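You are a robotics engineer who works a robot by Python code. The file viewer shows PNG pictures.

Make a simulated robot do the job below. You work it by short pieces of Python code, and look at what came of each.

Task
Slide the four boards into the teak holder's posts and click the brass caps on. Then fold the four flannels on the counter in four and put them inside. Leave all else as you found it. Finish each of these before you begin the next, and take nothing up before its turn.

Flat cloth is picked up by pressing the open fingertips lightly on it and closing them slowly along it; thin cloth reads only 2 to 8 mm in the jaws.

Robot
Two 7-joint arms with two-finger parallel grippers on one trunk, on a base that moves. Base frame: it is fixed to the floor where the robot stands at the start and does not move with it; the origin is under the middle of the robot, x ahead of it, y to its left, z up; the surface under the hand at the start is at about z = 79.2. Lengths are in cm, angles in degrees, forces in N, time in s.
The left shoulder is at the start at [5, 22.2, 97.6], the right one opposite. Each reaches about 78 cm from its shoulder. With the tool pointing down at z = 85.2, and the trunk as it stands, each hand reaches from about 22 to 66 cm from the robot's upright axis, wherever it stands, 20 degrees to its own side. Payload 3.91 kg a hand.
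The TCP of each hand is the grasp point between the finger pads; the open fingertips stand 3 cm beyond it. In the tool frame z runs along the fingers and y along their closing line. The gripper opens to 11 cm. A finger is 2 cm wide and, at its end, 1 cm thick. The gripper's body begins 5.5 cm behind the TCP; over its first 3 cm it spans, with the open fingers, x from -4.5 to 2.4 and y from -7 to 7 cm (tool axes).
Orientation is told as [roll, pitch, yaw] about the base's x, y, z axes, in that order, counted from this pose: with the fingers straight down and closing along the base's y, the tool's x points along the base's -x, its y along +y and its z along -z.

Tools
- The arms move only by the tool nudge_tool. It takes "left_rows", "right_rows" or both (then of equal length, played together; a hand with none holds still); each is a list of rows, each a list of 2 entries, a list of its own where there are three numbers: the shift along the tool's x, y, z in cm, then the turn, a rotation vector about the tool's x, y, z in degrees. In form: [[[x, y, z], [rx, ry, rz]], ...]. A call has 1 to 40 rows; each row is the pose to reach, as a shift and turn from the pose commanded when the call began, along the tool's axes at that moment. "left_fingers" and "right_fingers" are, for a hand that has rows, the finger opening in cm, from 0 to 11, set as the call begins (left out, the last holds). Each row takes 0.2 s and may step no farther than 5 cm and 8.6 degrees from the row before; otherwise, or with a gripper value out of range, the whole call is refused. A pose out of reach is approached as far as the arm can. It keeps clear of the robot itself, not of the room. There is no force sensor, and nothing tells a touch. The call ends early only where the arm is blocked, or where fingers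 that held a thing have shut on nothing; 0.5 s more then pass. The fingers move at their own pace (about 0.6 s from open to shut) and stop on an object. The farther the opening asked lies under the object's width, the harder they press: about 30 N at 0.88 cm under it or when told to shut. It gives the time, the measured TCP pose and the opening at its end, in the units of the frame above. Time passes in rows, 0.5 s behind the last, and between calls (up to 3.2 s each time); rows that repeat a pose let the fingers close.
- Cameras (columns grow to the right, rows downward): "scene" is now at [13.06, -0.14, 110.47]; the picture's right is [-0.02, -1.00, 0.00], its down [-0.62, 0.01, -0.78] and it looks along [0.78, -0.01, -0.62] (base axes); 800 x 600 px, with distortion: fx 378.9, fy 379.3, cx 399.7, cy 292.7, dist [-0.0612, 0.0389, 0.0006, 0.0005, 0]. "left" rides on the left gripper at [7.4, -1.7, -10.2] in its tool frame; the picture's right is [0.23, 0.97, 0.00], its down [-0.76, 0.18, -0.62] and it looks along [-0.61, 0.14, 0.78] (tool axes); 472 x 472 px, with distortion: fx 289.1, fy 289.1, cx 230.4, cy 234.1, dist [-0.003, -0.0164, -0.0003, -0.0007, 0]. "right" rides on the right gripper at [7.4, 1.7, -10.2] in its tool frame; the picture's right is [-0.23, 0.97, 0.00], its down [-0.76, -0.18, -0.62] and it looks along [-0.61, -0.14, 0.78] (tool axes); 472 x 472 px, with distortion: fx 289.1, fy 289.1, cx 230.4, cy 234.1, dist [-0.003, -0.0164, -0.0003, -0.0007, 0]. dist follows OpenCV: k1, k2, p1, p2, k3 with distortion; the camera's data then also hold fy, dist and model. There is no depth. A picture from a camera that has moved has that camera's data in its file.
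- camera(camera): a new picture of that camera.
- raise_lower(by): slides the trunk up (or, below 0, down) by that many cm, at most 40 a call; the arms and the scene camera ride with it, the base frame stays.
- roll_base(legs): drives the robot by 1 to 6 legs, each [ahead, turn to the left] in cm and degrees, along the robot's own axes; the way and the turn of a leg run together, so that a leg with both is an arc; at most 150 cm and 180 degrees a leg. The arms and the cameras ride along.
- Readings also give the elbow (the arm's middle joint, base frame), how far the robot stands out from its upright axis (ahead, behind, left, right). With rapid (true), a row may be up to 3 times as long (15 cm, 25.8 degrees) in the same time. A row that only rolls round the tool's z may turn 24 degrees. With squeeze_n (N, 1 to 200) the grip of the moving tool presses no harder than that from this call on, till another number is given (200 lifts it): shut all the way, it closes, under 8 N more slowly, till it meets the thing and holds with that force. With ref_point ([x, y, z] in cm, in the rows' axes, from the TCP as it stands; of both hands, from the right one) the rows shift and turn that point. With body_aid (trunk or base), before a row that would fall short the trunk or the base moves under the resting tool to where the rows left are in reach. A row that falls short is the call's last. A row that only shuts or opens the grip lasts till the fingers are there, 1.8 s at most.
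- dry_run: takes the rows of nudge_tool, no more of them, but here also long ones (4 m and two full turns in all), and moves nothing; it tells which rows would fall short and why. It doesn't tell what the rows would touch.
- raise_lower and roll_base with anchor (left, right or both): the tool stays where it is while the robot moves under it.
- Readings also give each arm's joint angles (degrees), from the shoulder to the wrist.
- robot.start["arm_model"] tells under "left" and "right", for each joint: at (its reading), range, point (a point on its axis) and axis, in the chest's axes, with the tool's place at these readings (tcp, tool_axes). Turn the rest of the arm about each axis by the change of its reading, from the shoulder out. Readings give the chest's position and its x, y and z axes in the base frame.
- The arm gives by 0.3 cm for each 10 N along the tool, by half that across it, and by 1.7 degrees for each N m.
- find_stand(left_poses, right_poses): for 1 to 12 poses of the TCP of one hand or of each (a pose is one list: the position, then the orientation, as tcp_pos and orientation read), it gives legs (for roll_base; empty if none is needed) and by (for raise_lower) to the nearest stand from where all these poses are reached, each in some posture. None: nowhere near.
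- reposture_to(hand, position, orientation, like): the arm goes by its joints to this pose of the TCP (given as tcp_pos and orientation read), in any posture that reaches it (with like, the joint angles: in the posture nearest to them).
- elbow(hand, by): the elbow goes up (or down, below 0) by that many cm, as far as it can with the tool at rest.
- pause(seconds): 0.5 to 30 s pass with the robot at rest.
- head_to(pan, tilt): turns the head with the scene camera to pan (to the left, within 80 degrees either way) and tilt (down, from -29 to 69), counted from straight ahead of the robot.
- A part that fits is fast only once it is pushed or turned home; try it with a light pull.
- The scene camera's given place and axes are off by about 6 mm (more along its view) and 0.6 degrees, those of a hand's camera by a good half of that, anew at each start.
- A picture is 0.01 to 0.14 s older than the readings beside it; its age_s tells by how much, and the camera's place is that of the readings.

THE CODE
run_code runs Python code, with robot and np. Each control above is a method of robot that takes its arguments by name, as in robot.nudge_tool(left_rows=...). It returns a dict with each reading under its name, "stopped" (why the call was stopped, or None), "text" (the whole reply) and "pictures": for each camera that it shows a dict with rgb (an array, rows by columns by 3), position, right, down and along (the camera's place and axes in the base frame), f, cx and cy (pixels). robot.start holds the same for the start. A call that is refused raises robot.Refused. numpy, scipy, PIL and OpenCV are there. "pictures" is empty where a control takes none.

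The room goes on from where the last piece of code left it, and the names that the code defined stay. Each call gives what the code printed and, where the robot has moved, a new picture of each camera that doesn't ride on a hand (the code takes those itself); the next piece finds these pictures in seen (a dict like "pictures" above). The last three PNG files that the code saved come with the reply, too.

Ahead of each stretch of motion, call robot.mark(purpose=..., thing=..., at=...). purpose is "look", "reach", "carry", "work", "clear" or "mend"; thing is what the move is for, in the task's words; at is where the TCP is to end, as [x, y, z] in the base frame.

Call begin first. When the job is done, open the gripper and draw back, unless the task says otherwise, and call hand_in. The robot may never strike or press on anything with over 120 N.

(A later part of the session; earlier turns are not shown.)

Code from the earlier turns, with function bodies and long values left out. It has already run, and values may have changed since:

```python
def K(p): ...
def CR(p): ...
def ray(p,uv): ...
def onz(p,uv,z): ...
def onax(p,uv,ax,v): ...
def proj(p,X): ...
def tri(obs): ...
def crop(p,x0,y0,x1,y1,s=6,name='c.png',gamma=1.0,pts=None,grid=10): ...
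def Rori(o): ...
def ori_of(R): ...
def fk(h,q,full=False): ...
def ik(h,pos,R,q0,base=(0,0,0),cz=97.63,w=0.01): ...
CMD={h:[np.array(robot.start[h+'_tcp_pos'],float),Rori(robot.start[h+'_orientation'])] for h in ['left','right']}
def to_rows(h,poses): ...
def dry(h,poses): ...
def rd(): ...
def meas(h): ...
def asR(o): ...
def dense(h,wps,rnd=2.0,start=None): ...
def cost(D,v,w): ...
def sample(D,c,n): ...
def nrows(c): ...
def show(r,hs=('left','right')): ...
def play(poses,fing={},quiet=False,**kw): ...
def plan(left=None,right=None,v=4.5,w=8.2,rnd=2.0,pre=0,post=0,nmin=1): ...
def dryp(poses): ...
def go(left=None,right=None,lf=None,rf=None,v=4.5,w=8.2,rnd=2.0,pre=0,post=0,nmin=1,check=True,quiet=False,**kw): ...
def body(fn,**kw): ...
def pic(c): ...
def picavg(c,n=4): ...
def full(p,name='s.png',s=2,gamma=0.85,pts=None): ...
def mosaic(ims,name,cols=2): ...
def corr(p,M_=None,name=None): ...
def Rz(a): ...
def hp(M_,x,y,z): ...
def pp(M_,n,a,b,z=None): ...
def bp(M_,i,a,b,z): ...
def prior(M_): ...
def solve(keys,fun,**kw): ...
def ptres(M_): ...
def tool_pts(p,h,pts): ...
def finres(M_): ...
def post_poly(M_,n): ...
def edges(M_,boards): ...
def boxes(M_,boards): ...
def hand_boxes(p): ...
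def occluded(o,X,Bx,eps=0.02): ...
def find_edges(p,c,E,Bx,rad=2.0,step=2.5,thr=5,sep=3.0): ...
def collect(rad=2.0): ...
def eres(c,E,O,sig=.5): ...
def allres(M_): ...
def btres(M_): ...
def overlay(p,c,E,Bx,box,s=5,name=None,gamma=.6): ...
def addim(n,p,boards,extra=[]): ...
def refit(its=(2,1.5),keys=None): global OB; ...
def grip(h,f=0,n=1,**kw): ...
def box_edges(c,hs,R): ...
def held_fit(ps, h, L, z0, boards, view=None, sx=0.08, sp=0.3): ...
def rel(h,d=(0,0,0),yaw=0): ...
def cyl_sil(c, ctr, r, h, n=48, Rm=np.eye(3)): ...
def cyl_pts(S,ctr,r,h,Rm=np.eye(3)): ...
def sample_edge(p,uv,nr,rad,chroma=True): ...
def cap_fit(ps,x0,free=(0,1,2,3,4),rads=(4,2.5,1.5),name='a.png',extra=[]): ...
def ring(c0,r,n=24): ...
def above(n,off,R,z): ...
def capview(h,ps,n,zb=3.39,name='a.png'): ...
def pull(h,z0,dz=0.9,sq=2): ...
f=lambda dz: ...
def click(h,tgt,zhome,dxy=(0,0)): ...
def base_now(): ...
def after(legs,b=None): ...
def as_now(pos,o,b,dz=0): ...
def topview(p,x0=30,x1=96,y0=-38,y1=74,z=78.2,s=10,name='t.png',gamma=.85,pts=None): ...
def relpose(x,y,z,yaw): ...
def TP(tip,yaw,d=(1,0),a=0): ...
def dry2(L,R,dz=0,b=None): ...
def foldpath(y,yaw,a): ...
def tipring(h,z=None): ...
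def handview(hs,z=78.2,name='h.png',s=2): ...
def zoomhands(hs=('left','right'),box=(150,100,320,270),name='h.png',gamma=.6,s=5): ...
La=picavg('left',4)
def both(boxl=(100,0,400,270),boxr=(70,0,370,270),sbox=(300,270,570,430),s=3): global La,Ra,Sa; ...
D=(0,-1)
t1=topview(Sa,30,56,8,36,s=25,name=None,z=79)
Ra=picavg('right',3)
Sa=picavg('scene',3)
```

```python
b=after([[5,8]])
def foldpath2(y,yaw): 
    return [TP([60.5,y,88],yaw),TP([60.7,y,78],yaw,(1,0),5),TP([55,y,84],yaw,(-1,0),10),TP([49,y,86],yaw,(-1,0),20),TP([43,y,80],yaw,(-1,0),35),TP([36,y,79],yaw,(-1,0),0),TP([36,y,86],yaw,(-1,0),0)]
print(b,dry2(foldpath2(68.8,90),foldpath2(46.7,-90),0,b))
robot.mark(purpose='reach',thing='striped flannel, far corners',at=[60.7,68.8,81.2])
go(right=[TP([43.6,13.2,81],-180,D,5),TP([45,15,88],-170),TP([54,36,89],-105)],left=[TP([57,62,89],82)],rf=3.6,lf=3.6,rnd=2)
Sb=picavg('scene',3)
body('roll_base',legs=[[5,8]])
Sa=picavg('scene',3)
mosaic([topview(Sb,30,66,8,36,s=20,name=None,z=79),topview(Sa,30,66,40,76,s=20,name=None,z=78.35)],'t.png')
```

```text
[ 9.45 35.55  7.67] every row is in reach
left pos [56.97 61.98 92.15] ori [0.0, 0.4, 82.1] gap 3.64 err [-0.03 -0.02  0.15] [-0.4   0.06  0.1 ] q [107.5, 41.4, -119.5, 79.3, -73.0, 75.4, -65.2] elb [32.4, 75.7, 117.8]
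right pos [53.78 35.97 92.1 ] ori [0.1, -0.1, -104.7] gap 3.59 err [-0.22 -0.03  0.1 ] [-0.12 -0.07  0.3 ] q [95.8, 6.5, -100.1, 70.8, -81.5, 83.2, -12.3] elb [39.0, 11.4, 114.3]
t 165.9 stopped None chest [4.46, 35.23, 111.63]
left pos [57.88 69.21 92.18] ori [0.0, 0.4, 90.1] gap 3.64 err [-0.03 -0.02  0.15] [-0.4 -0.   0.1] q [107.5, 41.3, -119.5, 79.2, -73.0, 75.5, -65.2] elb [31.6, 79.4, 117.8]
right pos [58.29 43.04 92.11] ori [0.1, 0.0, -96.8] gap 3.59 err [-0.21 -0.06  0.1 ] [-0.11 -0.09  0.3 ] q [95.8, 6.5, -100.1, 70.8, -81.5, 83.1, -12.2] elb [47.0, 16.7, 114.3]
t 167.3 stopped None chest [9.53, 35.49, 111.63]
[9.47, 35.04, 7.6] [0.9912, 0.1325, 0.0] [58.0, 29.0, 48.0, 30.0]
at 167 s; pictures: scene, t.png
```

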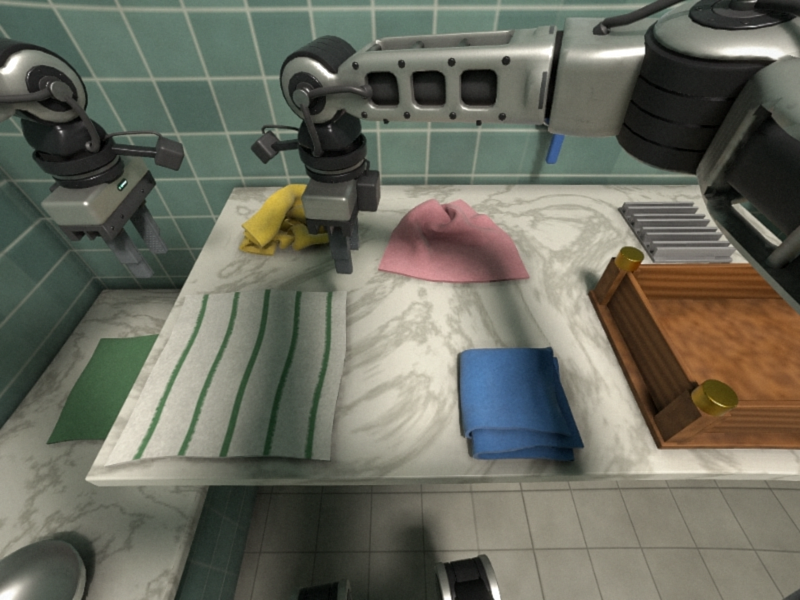

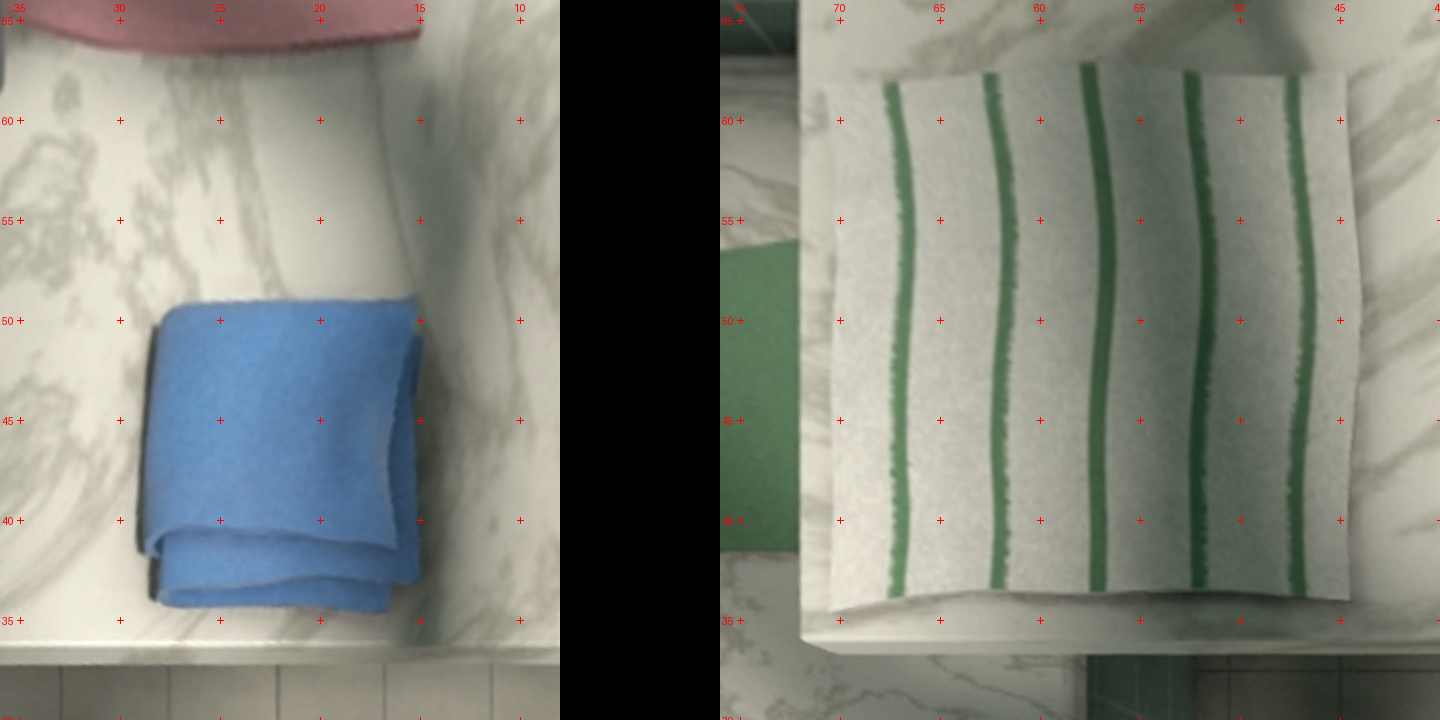

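```python
go(left=[TP([60.2,68.9,84],90,(1,0),5),TP([60.2,68.9,80.2],90,(1,0),5)],right=[TP([60.8,46.6,84],-90,(1,0),5),TP([60.8,46.6,80.2],-90,(1,0),5)],v=3,rnd=2)
def handtop(hs,z=78.35,r=7,s=45,name='h.png',gamma=.8):
    ims=[]
    for h in hs:
        p=picavg(h,3); P_,R=meas(h); t=P_+3*R[:,2]
        ims.append(topview(p,t[0]-r,t[0]+r,t[1]-r,t[1]+r,z,s,None,gamma,pts=tipring(h)))
    mosaic(ims,name,len(ims))
handtop(['left','right'])
```

```text
left pos [60.41 68.8  83.3 ] ori [5.1, 0.4, 90.1] gap 3.64 err [-0.05 -0.1   0.11] [-0.4  0.1  0.1] q [93.5, 31.2, -118.7, 60.9, -71.3, 73.1, -72.5] elb [35.9, 75.5, 112.3]
right pos [60.84 46.56 83.27] ori [-5.1, -0.2, -89.8] gap 3.59 err [-0.22 -0.04  0.08] [-0.2  0.1  0.2] q [83.6, -8.3, -101.8, 40.4, -81.7, 81.1, -34.4] elb [45.3, 24.2, 108.0]
t 168.6 stopped None chest [9.56, 35.52, 111.63]
at 169 s; pictures: scene, h.png
```

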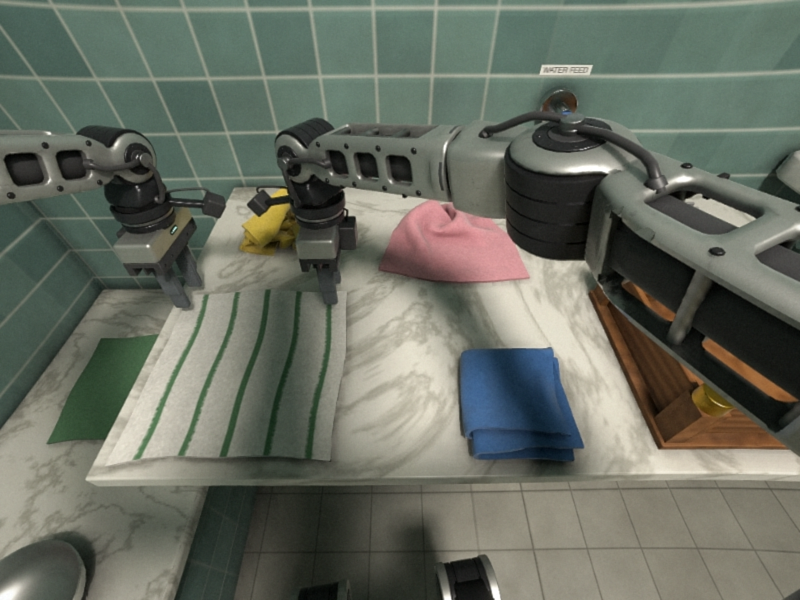

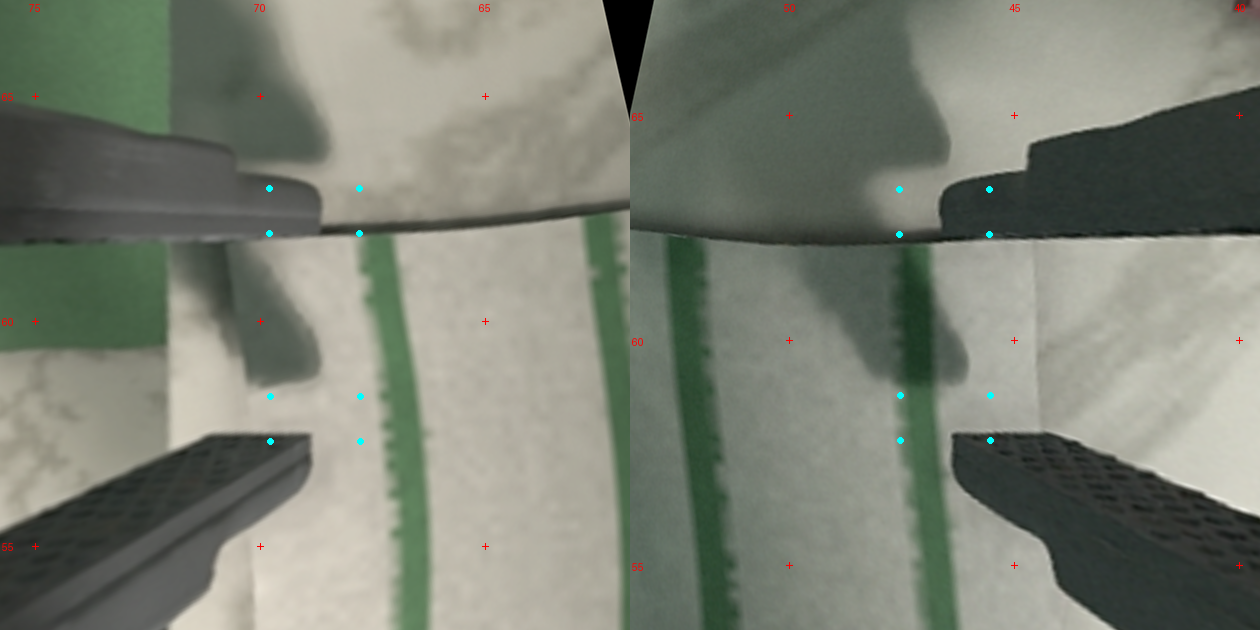

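```python
go(left=[TP([60.4,68.8,77.92],90,(1,0),5)],right=[TP([60.95,46.55,77.95],-90,(1,0),5)],v=1.2)
play({h:[tuple(CMD[h])] for h in CMD},{'left':0,'right':0},squeeze_n=20)
both(boxl=(130,60,330,260),boxr=(130,60,330,260),sbox=(90,260,380,480),s=4)
```

```text
left pos [60.61 68.71 81.22] ori [5.0, 0.4, 90.1] gap 3.64 err [-0.05 -0.09  0.31] [-0.4 -0.   0.1] q [90.7, 29.8, -118.6, 58.2, -71.7, 71.3, -73.4] elb [36.3, 74.9, 111.0]
right pos [61.04 46.52 81.23] ori [-4.9, -0.1, -89.8] gap 3.6 err [-0.17 -0.03  0.29] [-0.1 -0.1  0.2] q [81.1, -9.8, -102.5, 36.6, -82.5, 79.5, -36.4] elb [44.9, 24.9, 106.7]
t 169.5 stopped None chest [9.5, 35.49, 111.65]
left pos [60.62 68.67 81.3 ] ori [4.8, 0.4, 90.0] gap 0.46 err [-0.04 -0.13  0.39] [-0.4 -0.2  0. ] q [90.8, 29.9, -118.5, 58.3, -71.8, 71.3, -73.4] elb [36.3, 74.9, 111.0]
right pos [60.98 46.52 81.32] ori [-4.9, 0.1, -89.9] gap 0.48 err [-0.23 -0.03  0.38] [ 0.1 -0.1  0.1] q [81.2, -9.5, -102.4, 37.3, -82.4, 79.3, -36.0] elb [44.9, 24.7, 106.8]
t 171.6 stopped None chest [9.48, 35.48, 111.63]
at 172 s; pictures: scene, h.png, s.png
```

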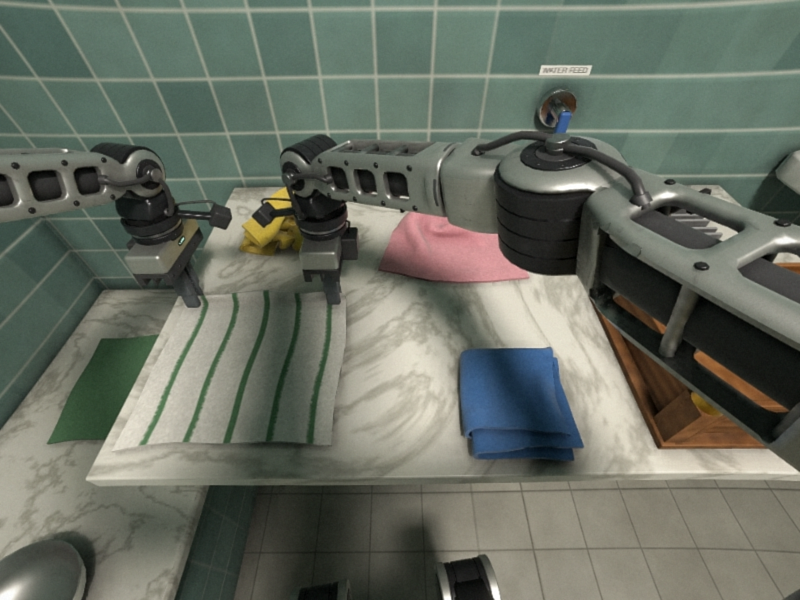

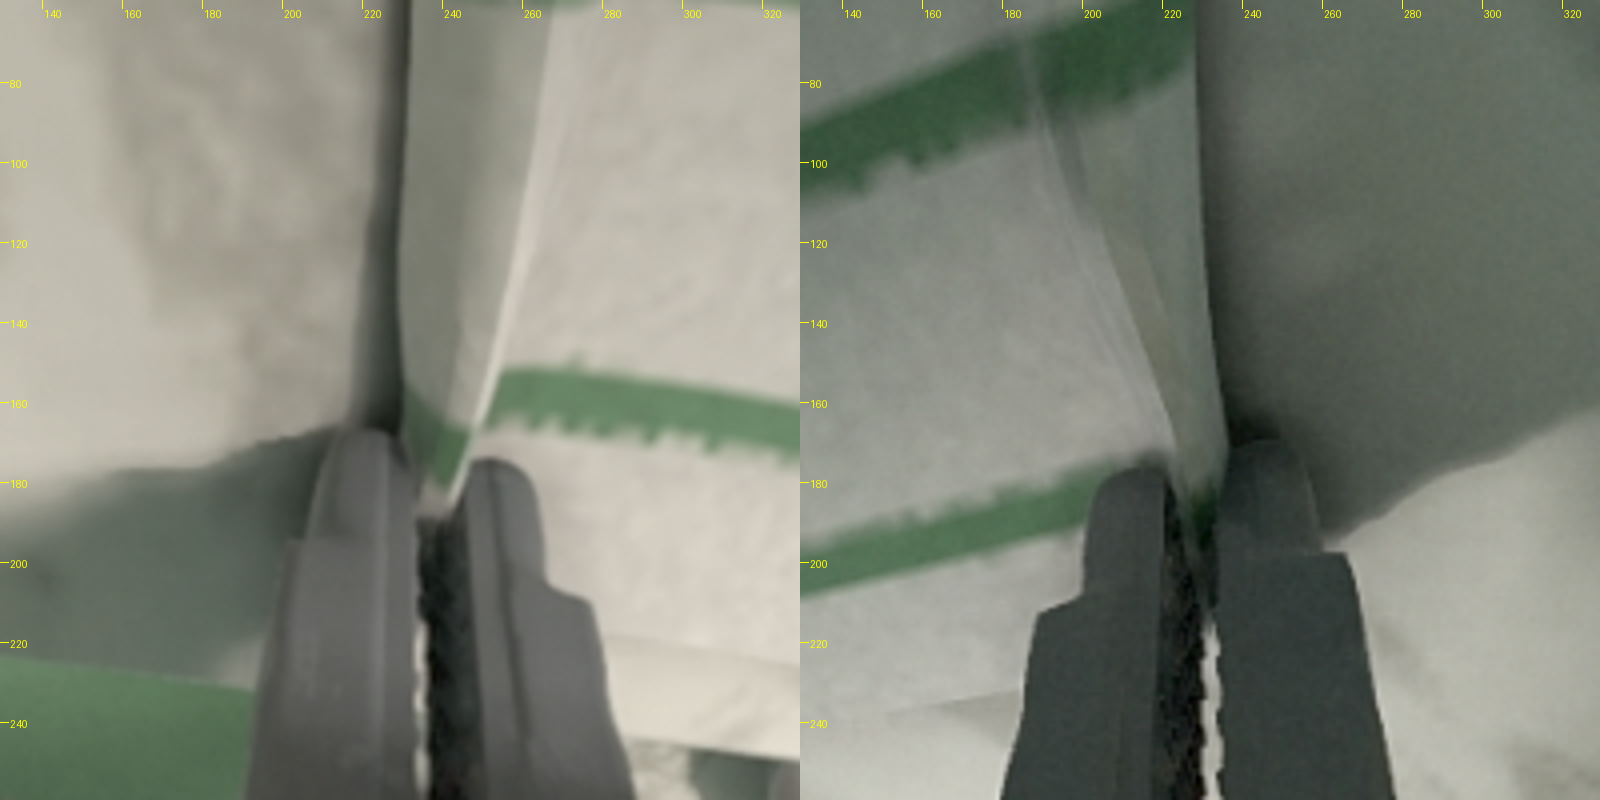

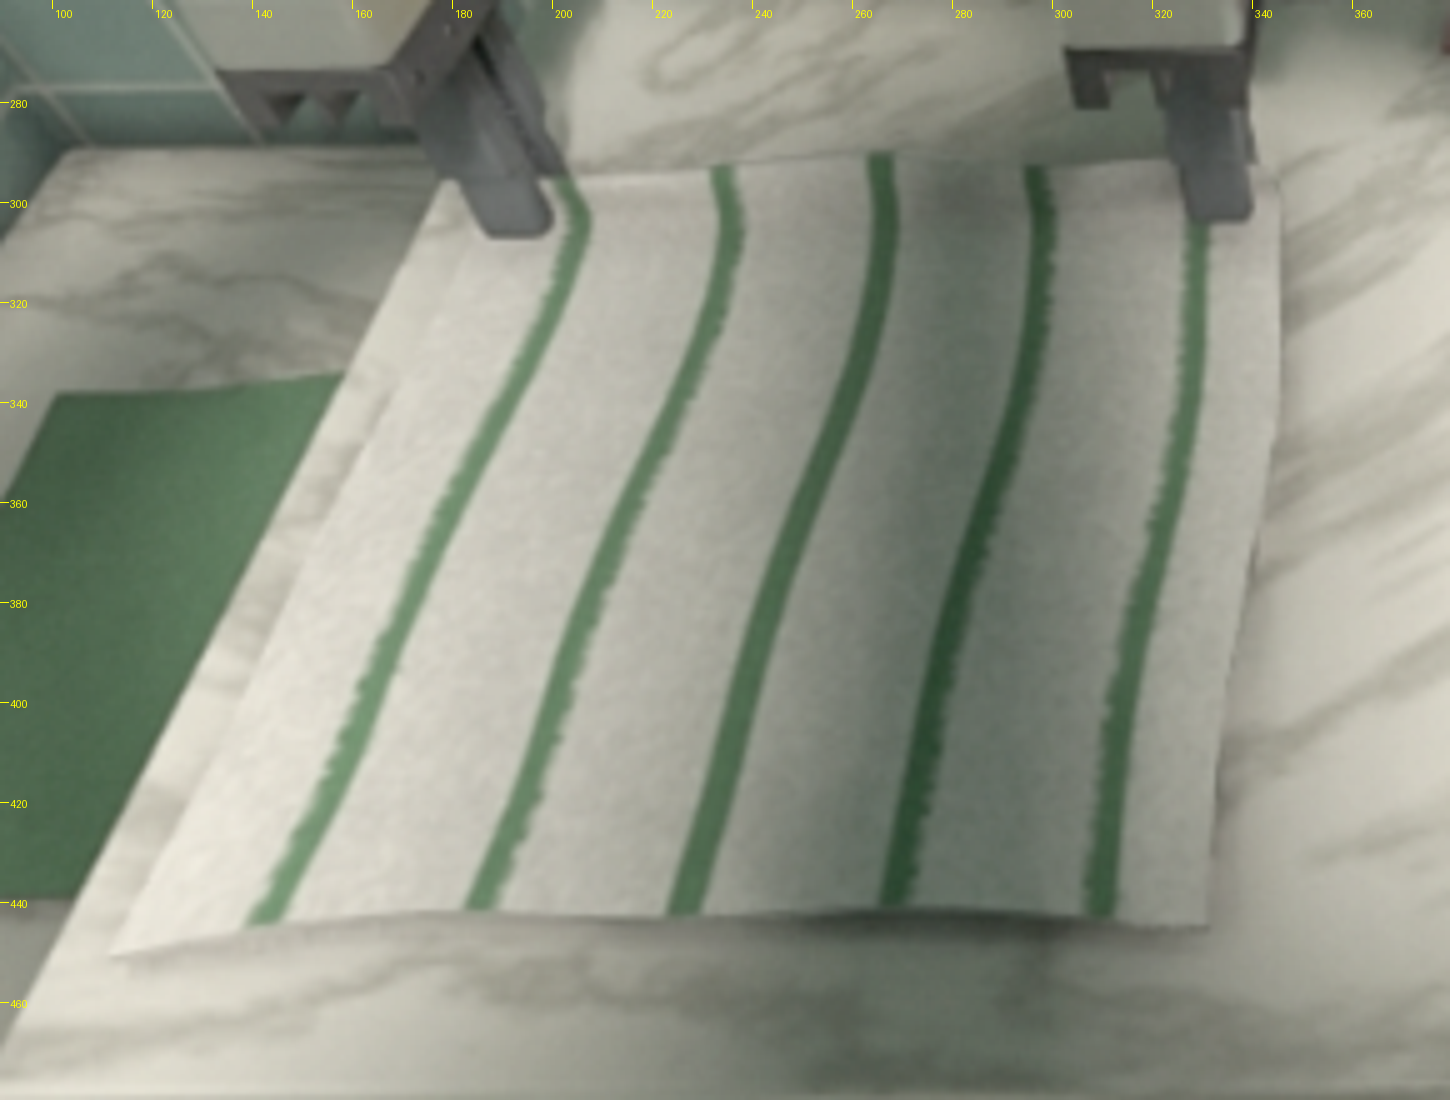

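```python
robot.mark(purpose='work',thing='fold the striped flannel in half',at=[40,68.6,83])
D=(-1,0)
def arc(x0,xn,y0,y1,yaw,rem=4.1,a=35,zend=80.3,S=26.2,zc=79.0,sgn=-1):
    b=(S-0.5)/2; r=b-rem; xc=xn+b
    pts=[(x0-.3,80.3,-3),(x0-3,84,5),(xc+1,zc+r*.87,15),(xc-r*.55,zc+r*.72,25),(xc-r*.83,zc+r*.42,a-2),(xc-np.sqrt(r*r-(zend-zc)**2)+.3,zend,a)]
    return [TP([x,y0+(y1-y0)*(k+1)/len(pts),z],yaw,D,t) for k,(x,z,t) in enumerate(pts)]
go(left=arc(60.4,37.2,68.8,68.6,90),right=arc(60.95,37.8,46.55,46.4,-90),v=2.2,rnd=1.5)
both(boxl=(100,0,400,290),boxr=(70,0,370,290),sbox=None)
mosaic([topview(La,32,56,52,76,s=25,name=None,z=78.6),topview(Ra,32,56,40,64,s=25,name=None,z=78.6)],'t.png')
```

```text
left pos [39.89 68.47 82.9 ] ori [-35.1, 0.7, 90.2] gap 0.44 err [-0.09 -0.13  0.14] [-0.7 -0.1  0.2] q [92.1, 86.0, -128.3, 139.2, -154.8, 49.3, -18.4] elb [11.3, 88.0, 110.5]
right pos [40.4  46.28 82.85] ori [34.9, -0.1, -89.5] gap 0.44 err [-0.18 -0.12  0.09] [-0.1  0.1  0.5] q [94.7, -13.2, -119.1, 110.4, -122.1, 85.5, 49.2] elb [44.6, 26.4, 113.0]
t 175.0 stopped None chest [9.56, 35.51, 111.6]
at 175 s; pictures: scene, h.png, t.png
```

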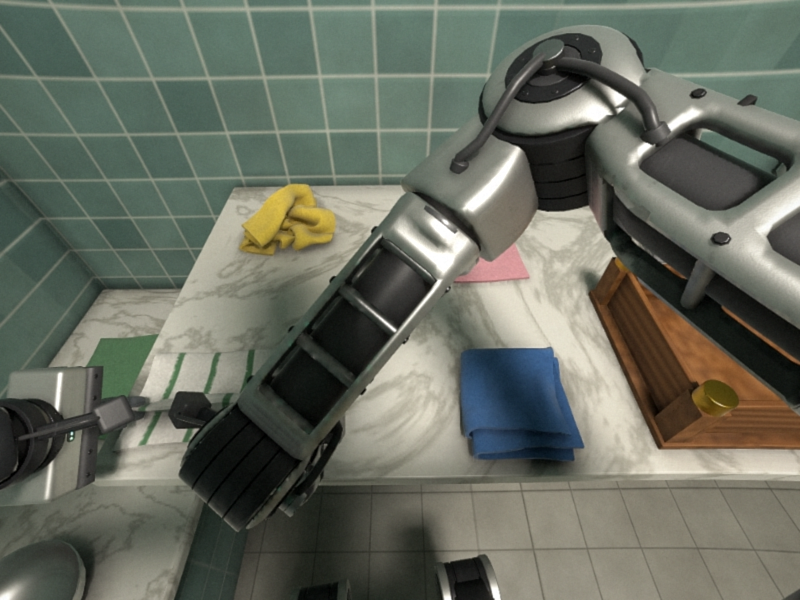

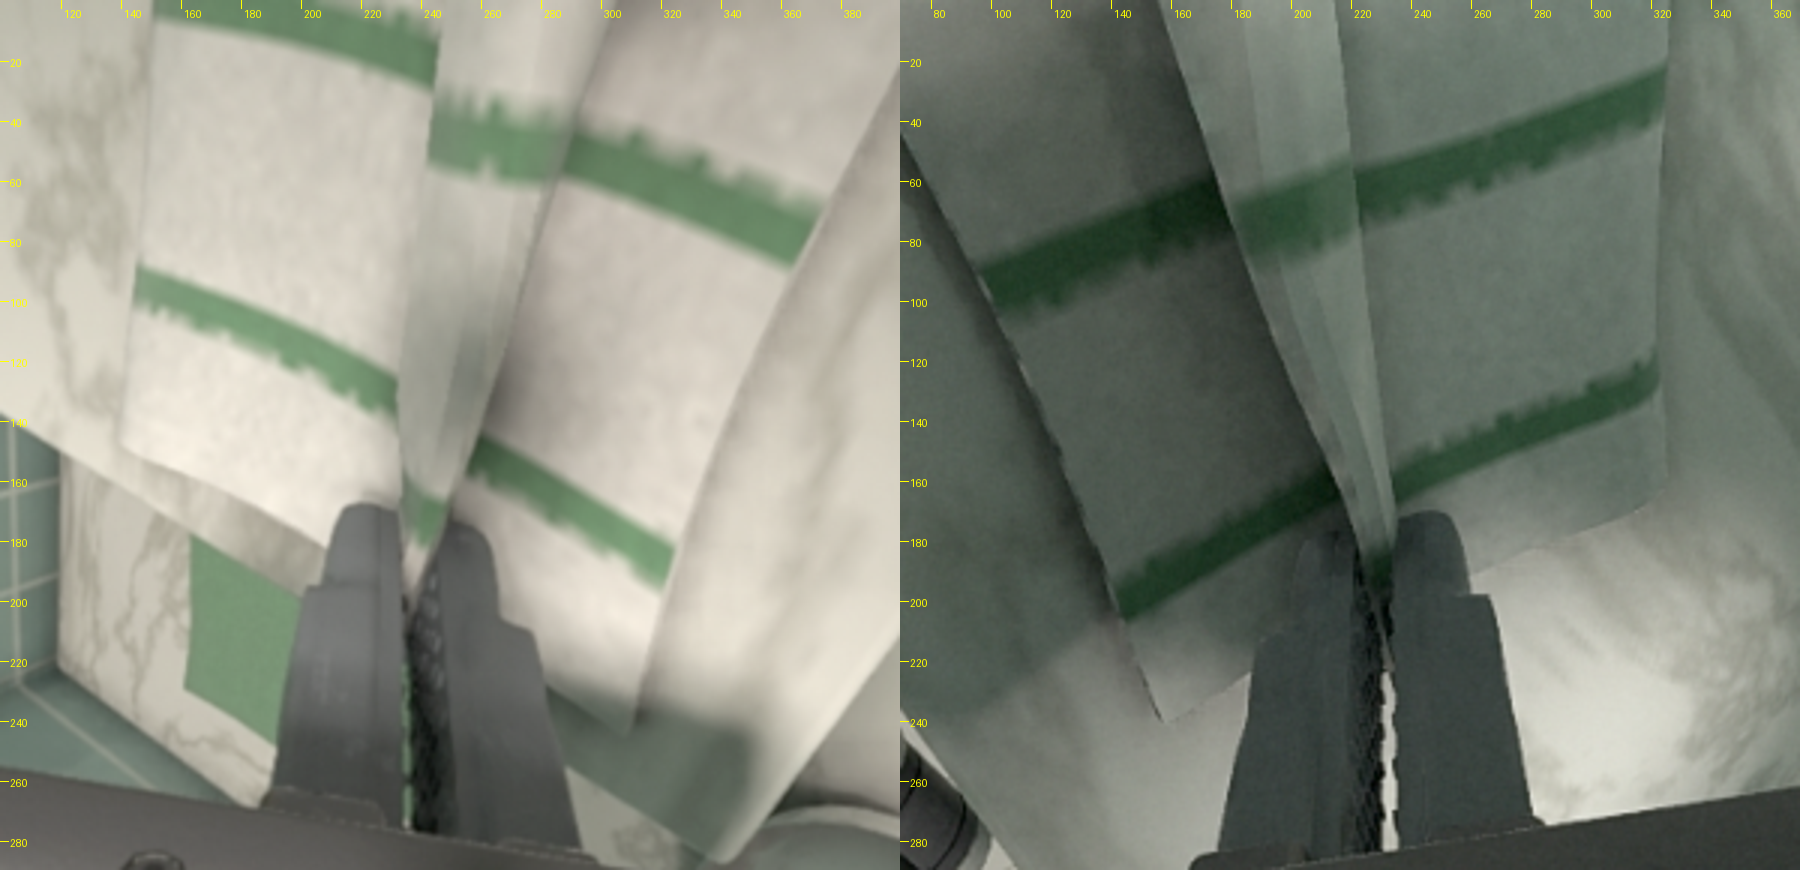

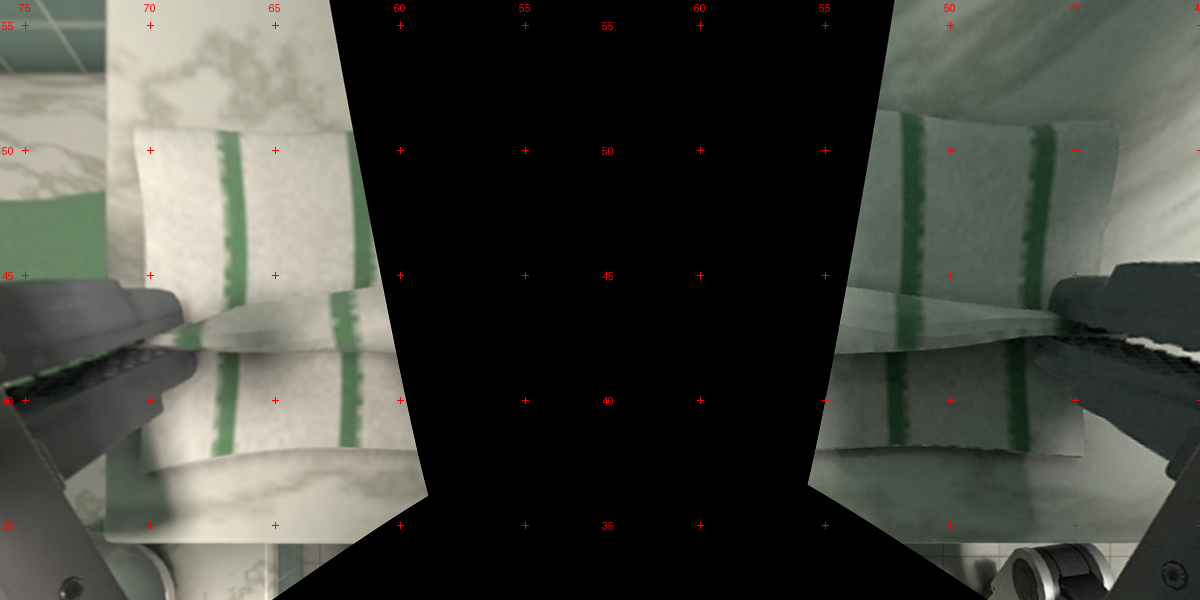

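```python
go(left=[TP([41.2,68.6,80.1],90,D,32)],right=[TP([41.8,46.4,80.1],-90,D,32)],v=1)
play({h:[tuple(CMD[h])] for h in CMD},{'left':4,'right':4},squeeze_n=200)
both(boxl=(100,0,400,290),boxr=(70,0,370,290),sbox=None)
```

```text
left pos [39.64 68.53 82.77] ori [-31.9, 0.4, 90.3] gap 0.44 err [ 0.03 -0.07  0.13] [-0.4  0.1  0.3] q [93.1, 85.3, -127.5, 138.8, -148.9, 51.0, -21.8] elb [11.7, 88.0, 110.6]
right pos [40.03 46.3  82.75] ori [32.2, 0.0, -89.6] gap 0.46 err [-0.18 -0.1   0.11] [ 0.  -0.2  0.4] q [94.3, -12.1, -118.1, 110.4, -120.6, 84.1, 47.7] elb [44.91, 25.9, 112.8]
t 175.7 stopped None chest [9.56, 35.52, 111.6]
left pos [39.63 68.52 82.78] ori [-31.9, 0.4, 90.2] gap 4.05 err [ 0.02 -0.08  0.14] [-0.4  0.1  0.2] q [93.0, 85.3, -127.5, 138.8, -148.9, 51.0, -21.8] elb [11.7, 88.0, 110.6]
right pos [40.02 46.29 82.75] ori [32.2, -0.1, -89.6] gap 3.94 err [-0.19 -0.11  0.11] [-0.1 -0.2  0.4] q [94.3, -12.1, -118.1, 110.4, -120.6, 84.2, 47.7] elb [44.91, 25.9, 112.8]
t 176.2 stopped None chest [9.56, 35.51, 111.6]
at 176 s; pictures: scene, h.png
```

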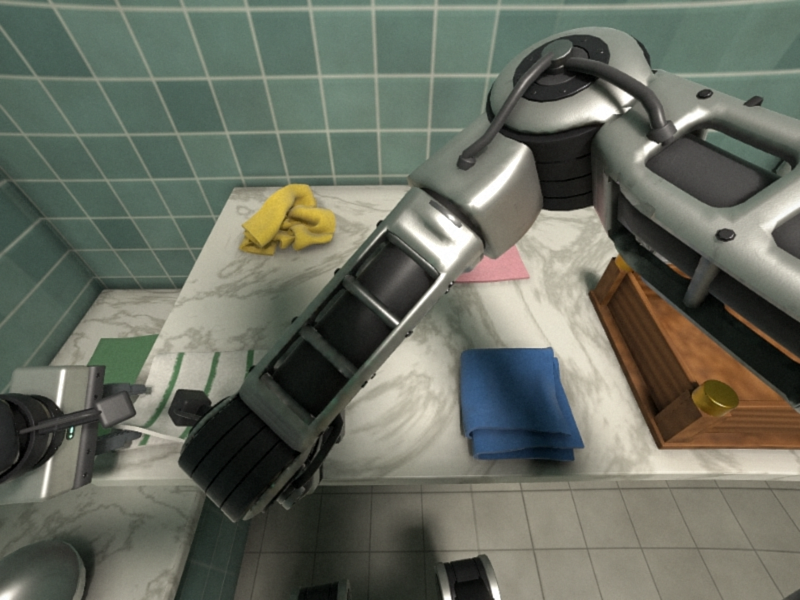

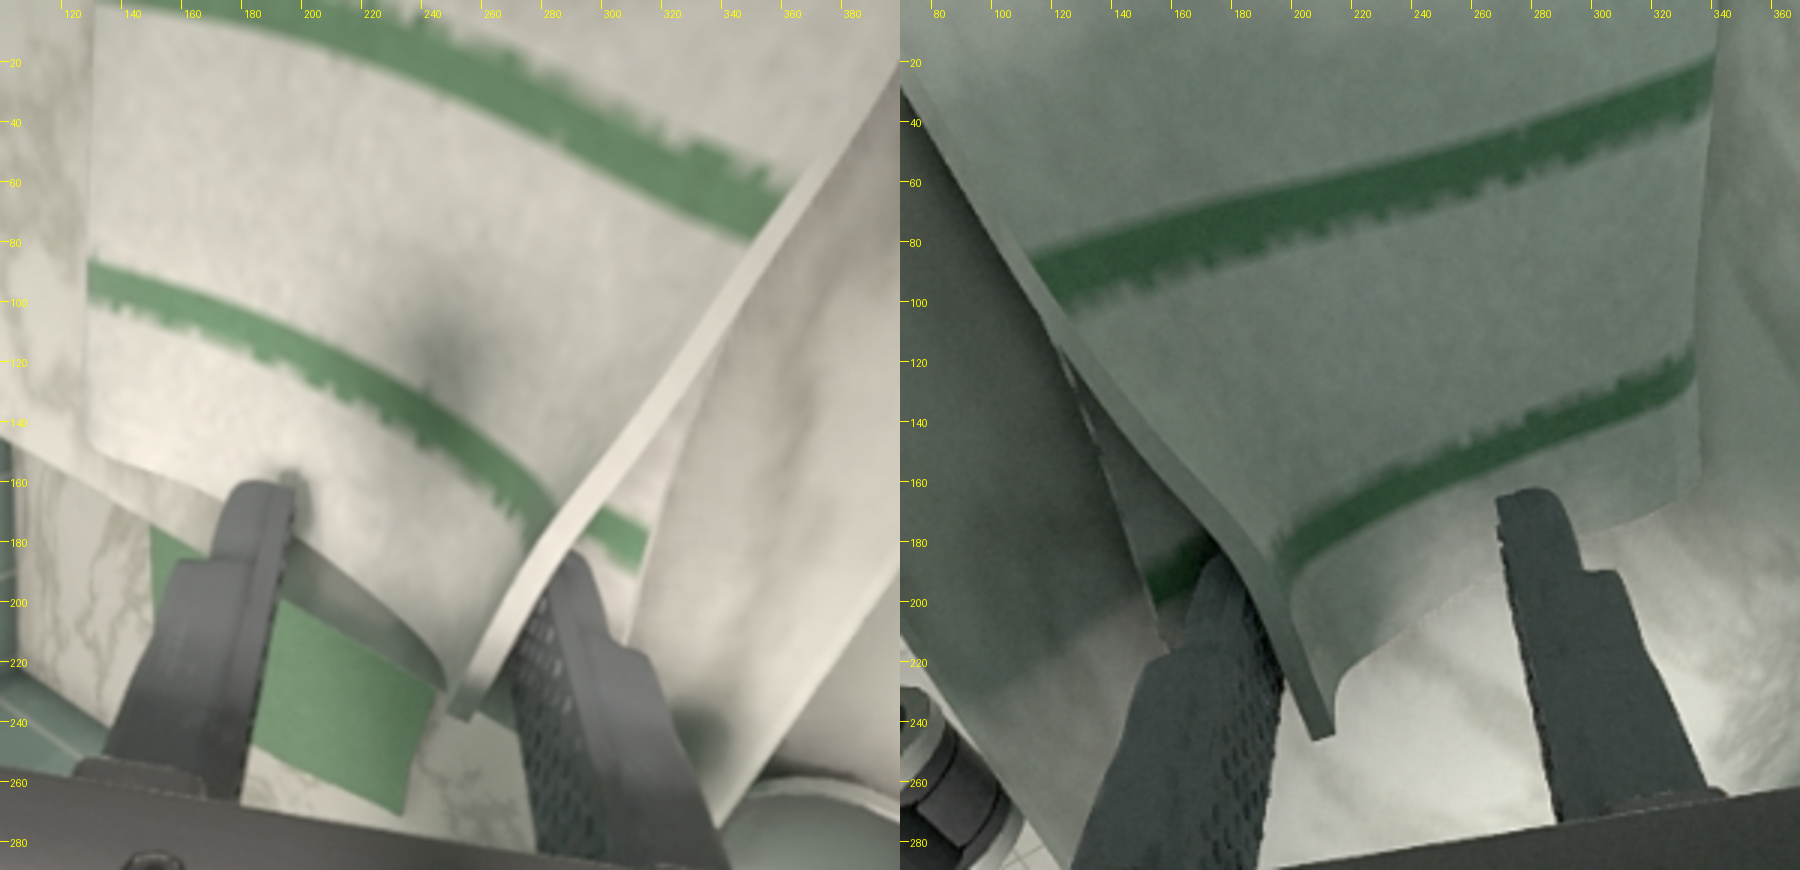

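```python
robot.mark(purpose='clear',thing='striped flannel',at=[38,68.6,86])
go(left=[TP([37.6,68.6,80.0],90,D,14),TP([37.5,68,84],92,D,5)],right=[TP([38.2,46.4,80.0],-90,D,14),TP([38.2,45.5,84],-90,D,5)],v=1.6,rnd=1,quiet=True)
robot.mark(purpose='reach',thing='striped flannel, right end of the strip',at=[44,46.6,81.6])
go(left=[TP([42,56,87],140),TP([44,47,85],175),TP([44,46.8,82],180,(0,-1),6)],right=[TP([48,24,90],-90),TP([54,14,91],-90)],lf=4.2,rnd=3)
Sa=picavg('scene',3);La=picavg('left',3)
mosaic([topview(Sa,30,56,38,76,s=22,name=None,z=78.6),topview(La,30,56,36,62,s=22,name=None,z=78.6,pts=tipring('left'))],'t.png')
```

```text
left pos [44.01 46.4  85.29] ori [-5.6, 0.2, -180.0] gap 4.05 err [ 0.01 -0.09  0.31] [-0.4 -0.2 -0. ] q [93.3, 22.6, -108.0, 112.4, -94.6, 78.9, 82.5] elb [38.2, 71.6, 112.6]
right pos [53.93 13.94 94.17] ori [0.2, -0.2, -89.6] gap 3.96 err [-0.07 -0.06  0.17] [-0.2 -0.2  0.4] q [103.2, 61.6, -103.0, 111.1, -84.9, 86.5, -34.2] elb [36.2, -8.8, 114.7]
t 181.0 stopped None chest [9.56, 35.52, 111.58]
at 181 s; pictures: scene, t.png
```

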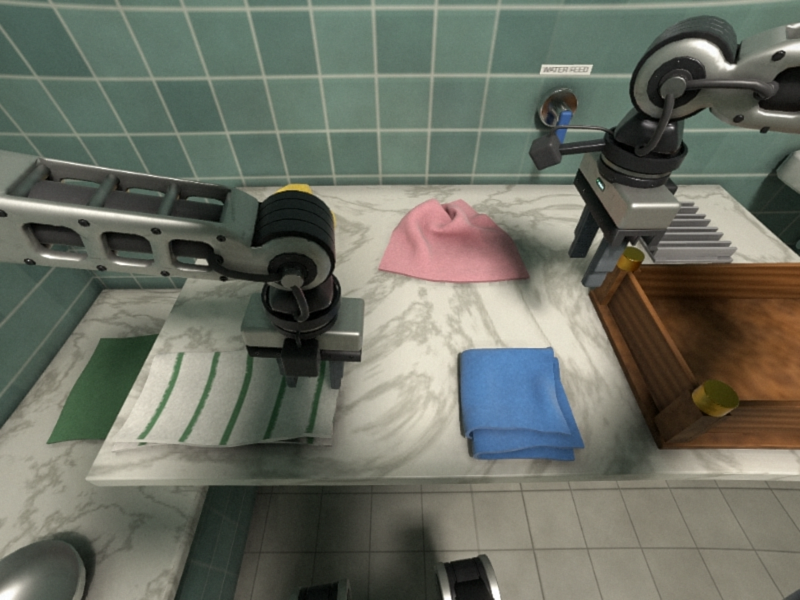

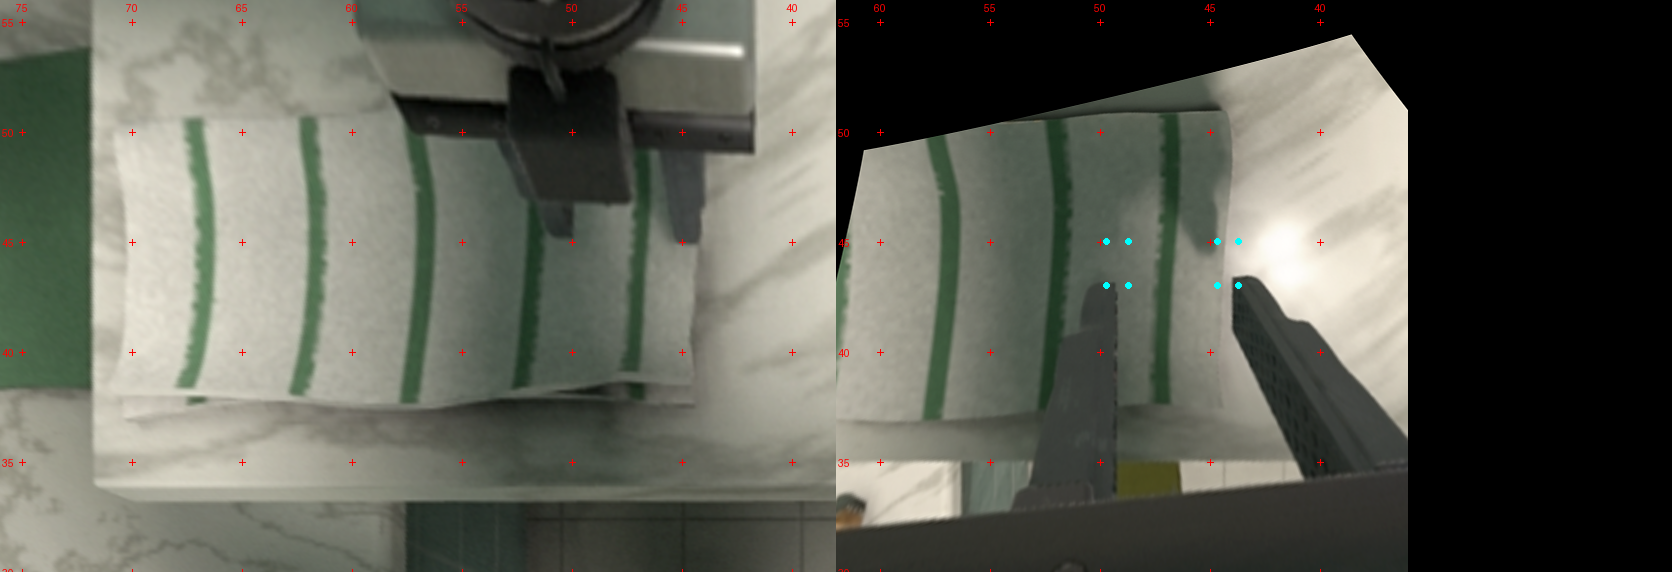

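```python
go(left=[TP([44.2,46.2,79.6],180,(0,-1),10),TP([44.2,46.2,77.95],180,(0,-1),10)],v=1.3,rnd=.5)
grip('left',0,squeeze_n=20)
def one(h,box=(100,0,370,290),sbox=None,s=3):
    global Ha,Sa
    Ha=picavg(h,3);Sa=picavg('scene',3)
    if sbox is None:
        P_,R=meas(h);u,v=proj(corr(Sa),P_+3*R[:,2])[0].astype(int); sbox=(u-85,v-95,u+85,v+79)
    mosaic([crop(Ha,*box,s,None,.7,grid=20),crop(Sa,*sbox,5,None,.7,grid=20)],'h.png')
one('left')
```

```text
left pos [44.22 45.69 81.45] ori [-9.6, -0.1, -179.8] gap 4.22 err [0.02 0.01 0.55] [-0.4  0.1  0.2] q [89.3, 17.2, -111.5, 107.0, -98.2, 79.1, 84.0] elb [39.3, 69.0, 110.5]
t 182.5 stopped None chest [9.51, 35.54, 111.59]
left pos [44.34 45.58 81.49] ori [-10.1, 0.2, -179.9] gap 0.78 err [ 0.14 -0.1   0.59] [ 0.1 -0.2  0.1] q [89.4, 16.7, -111.5, 106.7, -98.4, 79.5, 84.2] elb [39.4, 68.8, 110.5]
t 184.8 stopped None chest [9.52, 35.51, 111.58]
at 185 s; pictures: scene, h.png
```

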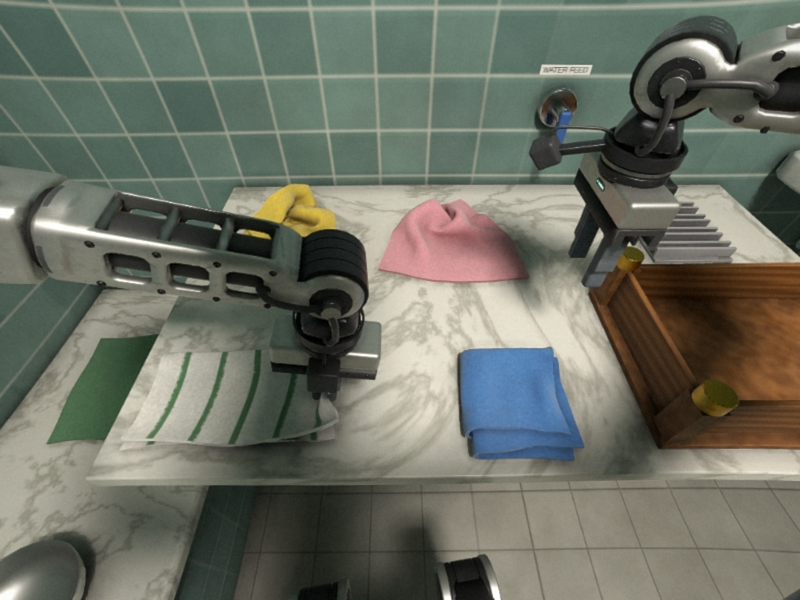

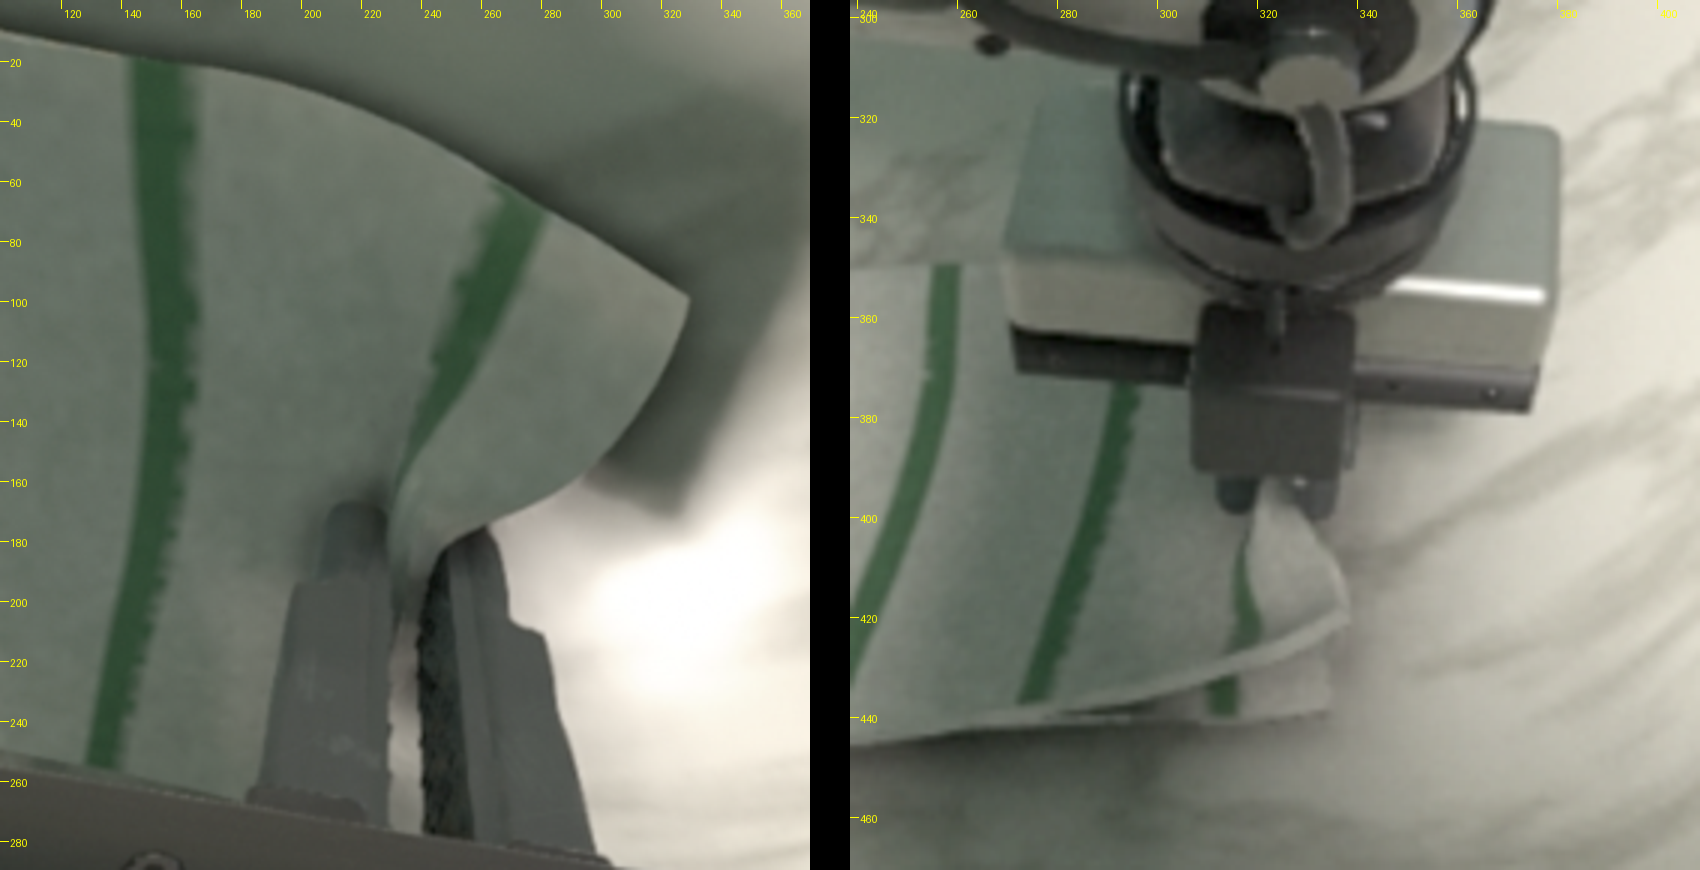

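```python
t0=topview(Sa,30,56,40,76,s=22,name=None,z=78.6)
robot.mark(purpose='work',thing='fold the striped flannel in four',at=[44.2,66.5,83.5])
D=(0,1)
go(left=[TP([44.2,46.6,80.5],180,D,-6),TP([44.2,49,84.5],180,D,5),TP([44.2,55,87.5],180,D,18),TP([44.1,60,86.2],180,D,28),TP([44,63,83.6],180,D,36),TP([44,64.7,81.4],180,D,40)],v=2.2,rnd=1.5)
one('left',box=(60,0,400,290))
mosaic([t0,topview(Sa,30,56,40,76,s=22,name=None,z=78.8),topview(Ha,30,56,40,76,s=22,name=None,z=78.8,pts=tipring('left'))],'t.png')
```

```text
left pos [44.   66.53 83.91] ori [40.2, -0.1, -179.8] gap 0.71 err [ 0.   -0.1   0.21] [-0.2  0.1  0.2] q [75.6, 72.4, -97.6, 100.3, -55.3, 60.5, 3.4] elb [18.3, 87.1, 108.6]
t 188.2 stopped None chest [9.56, 35.51, 111.6]
at 188 s; pictures: scene, t.png
```

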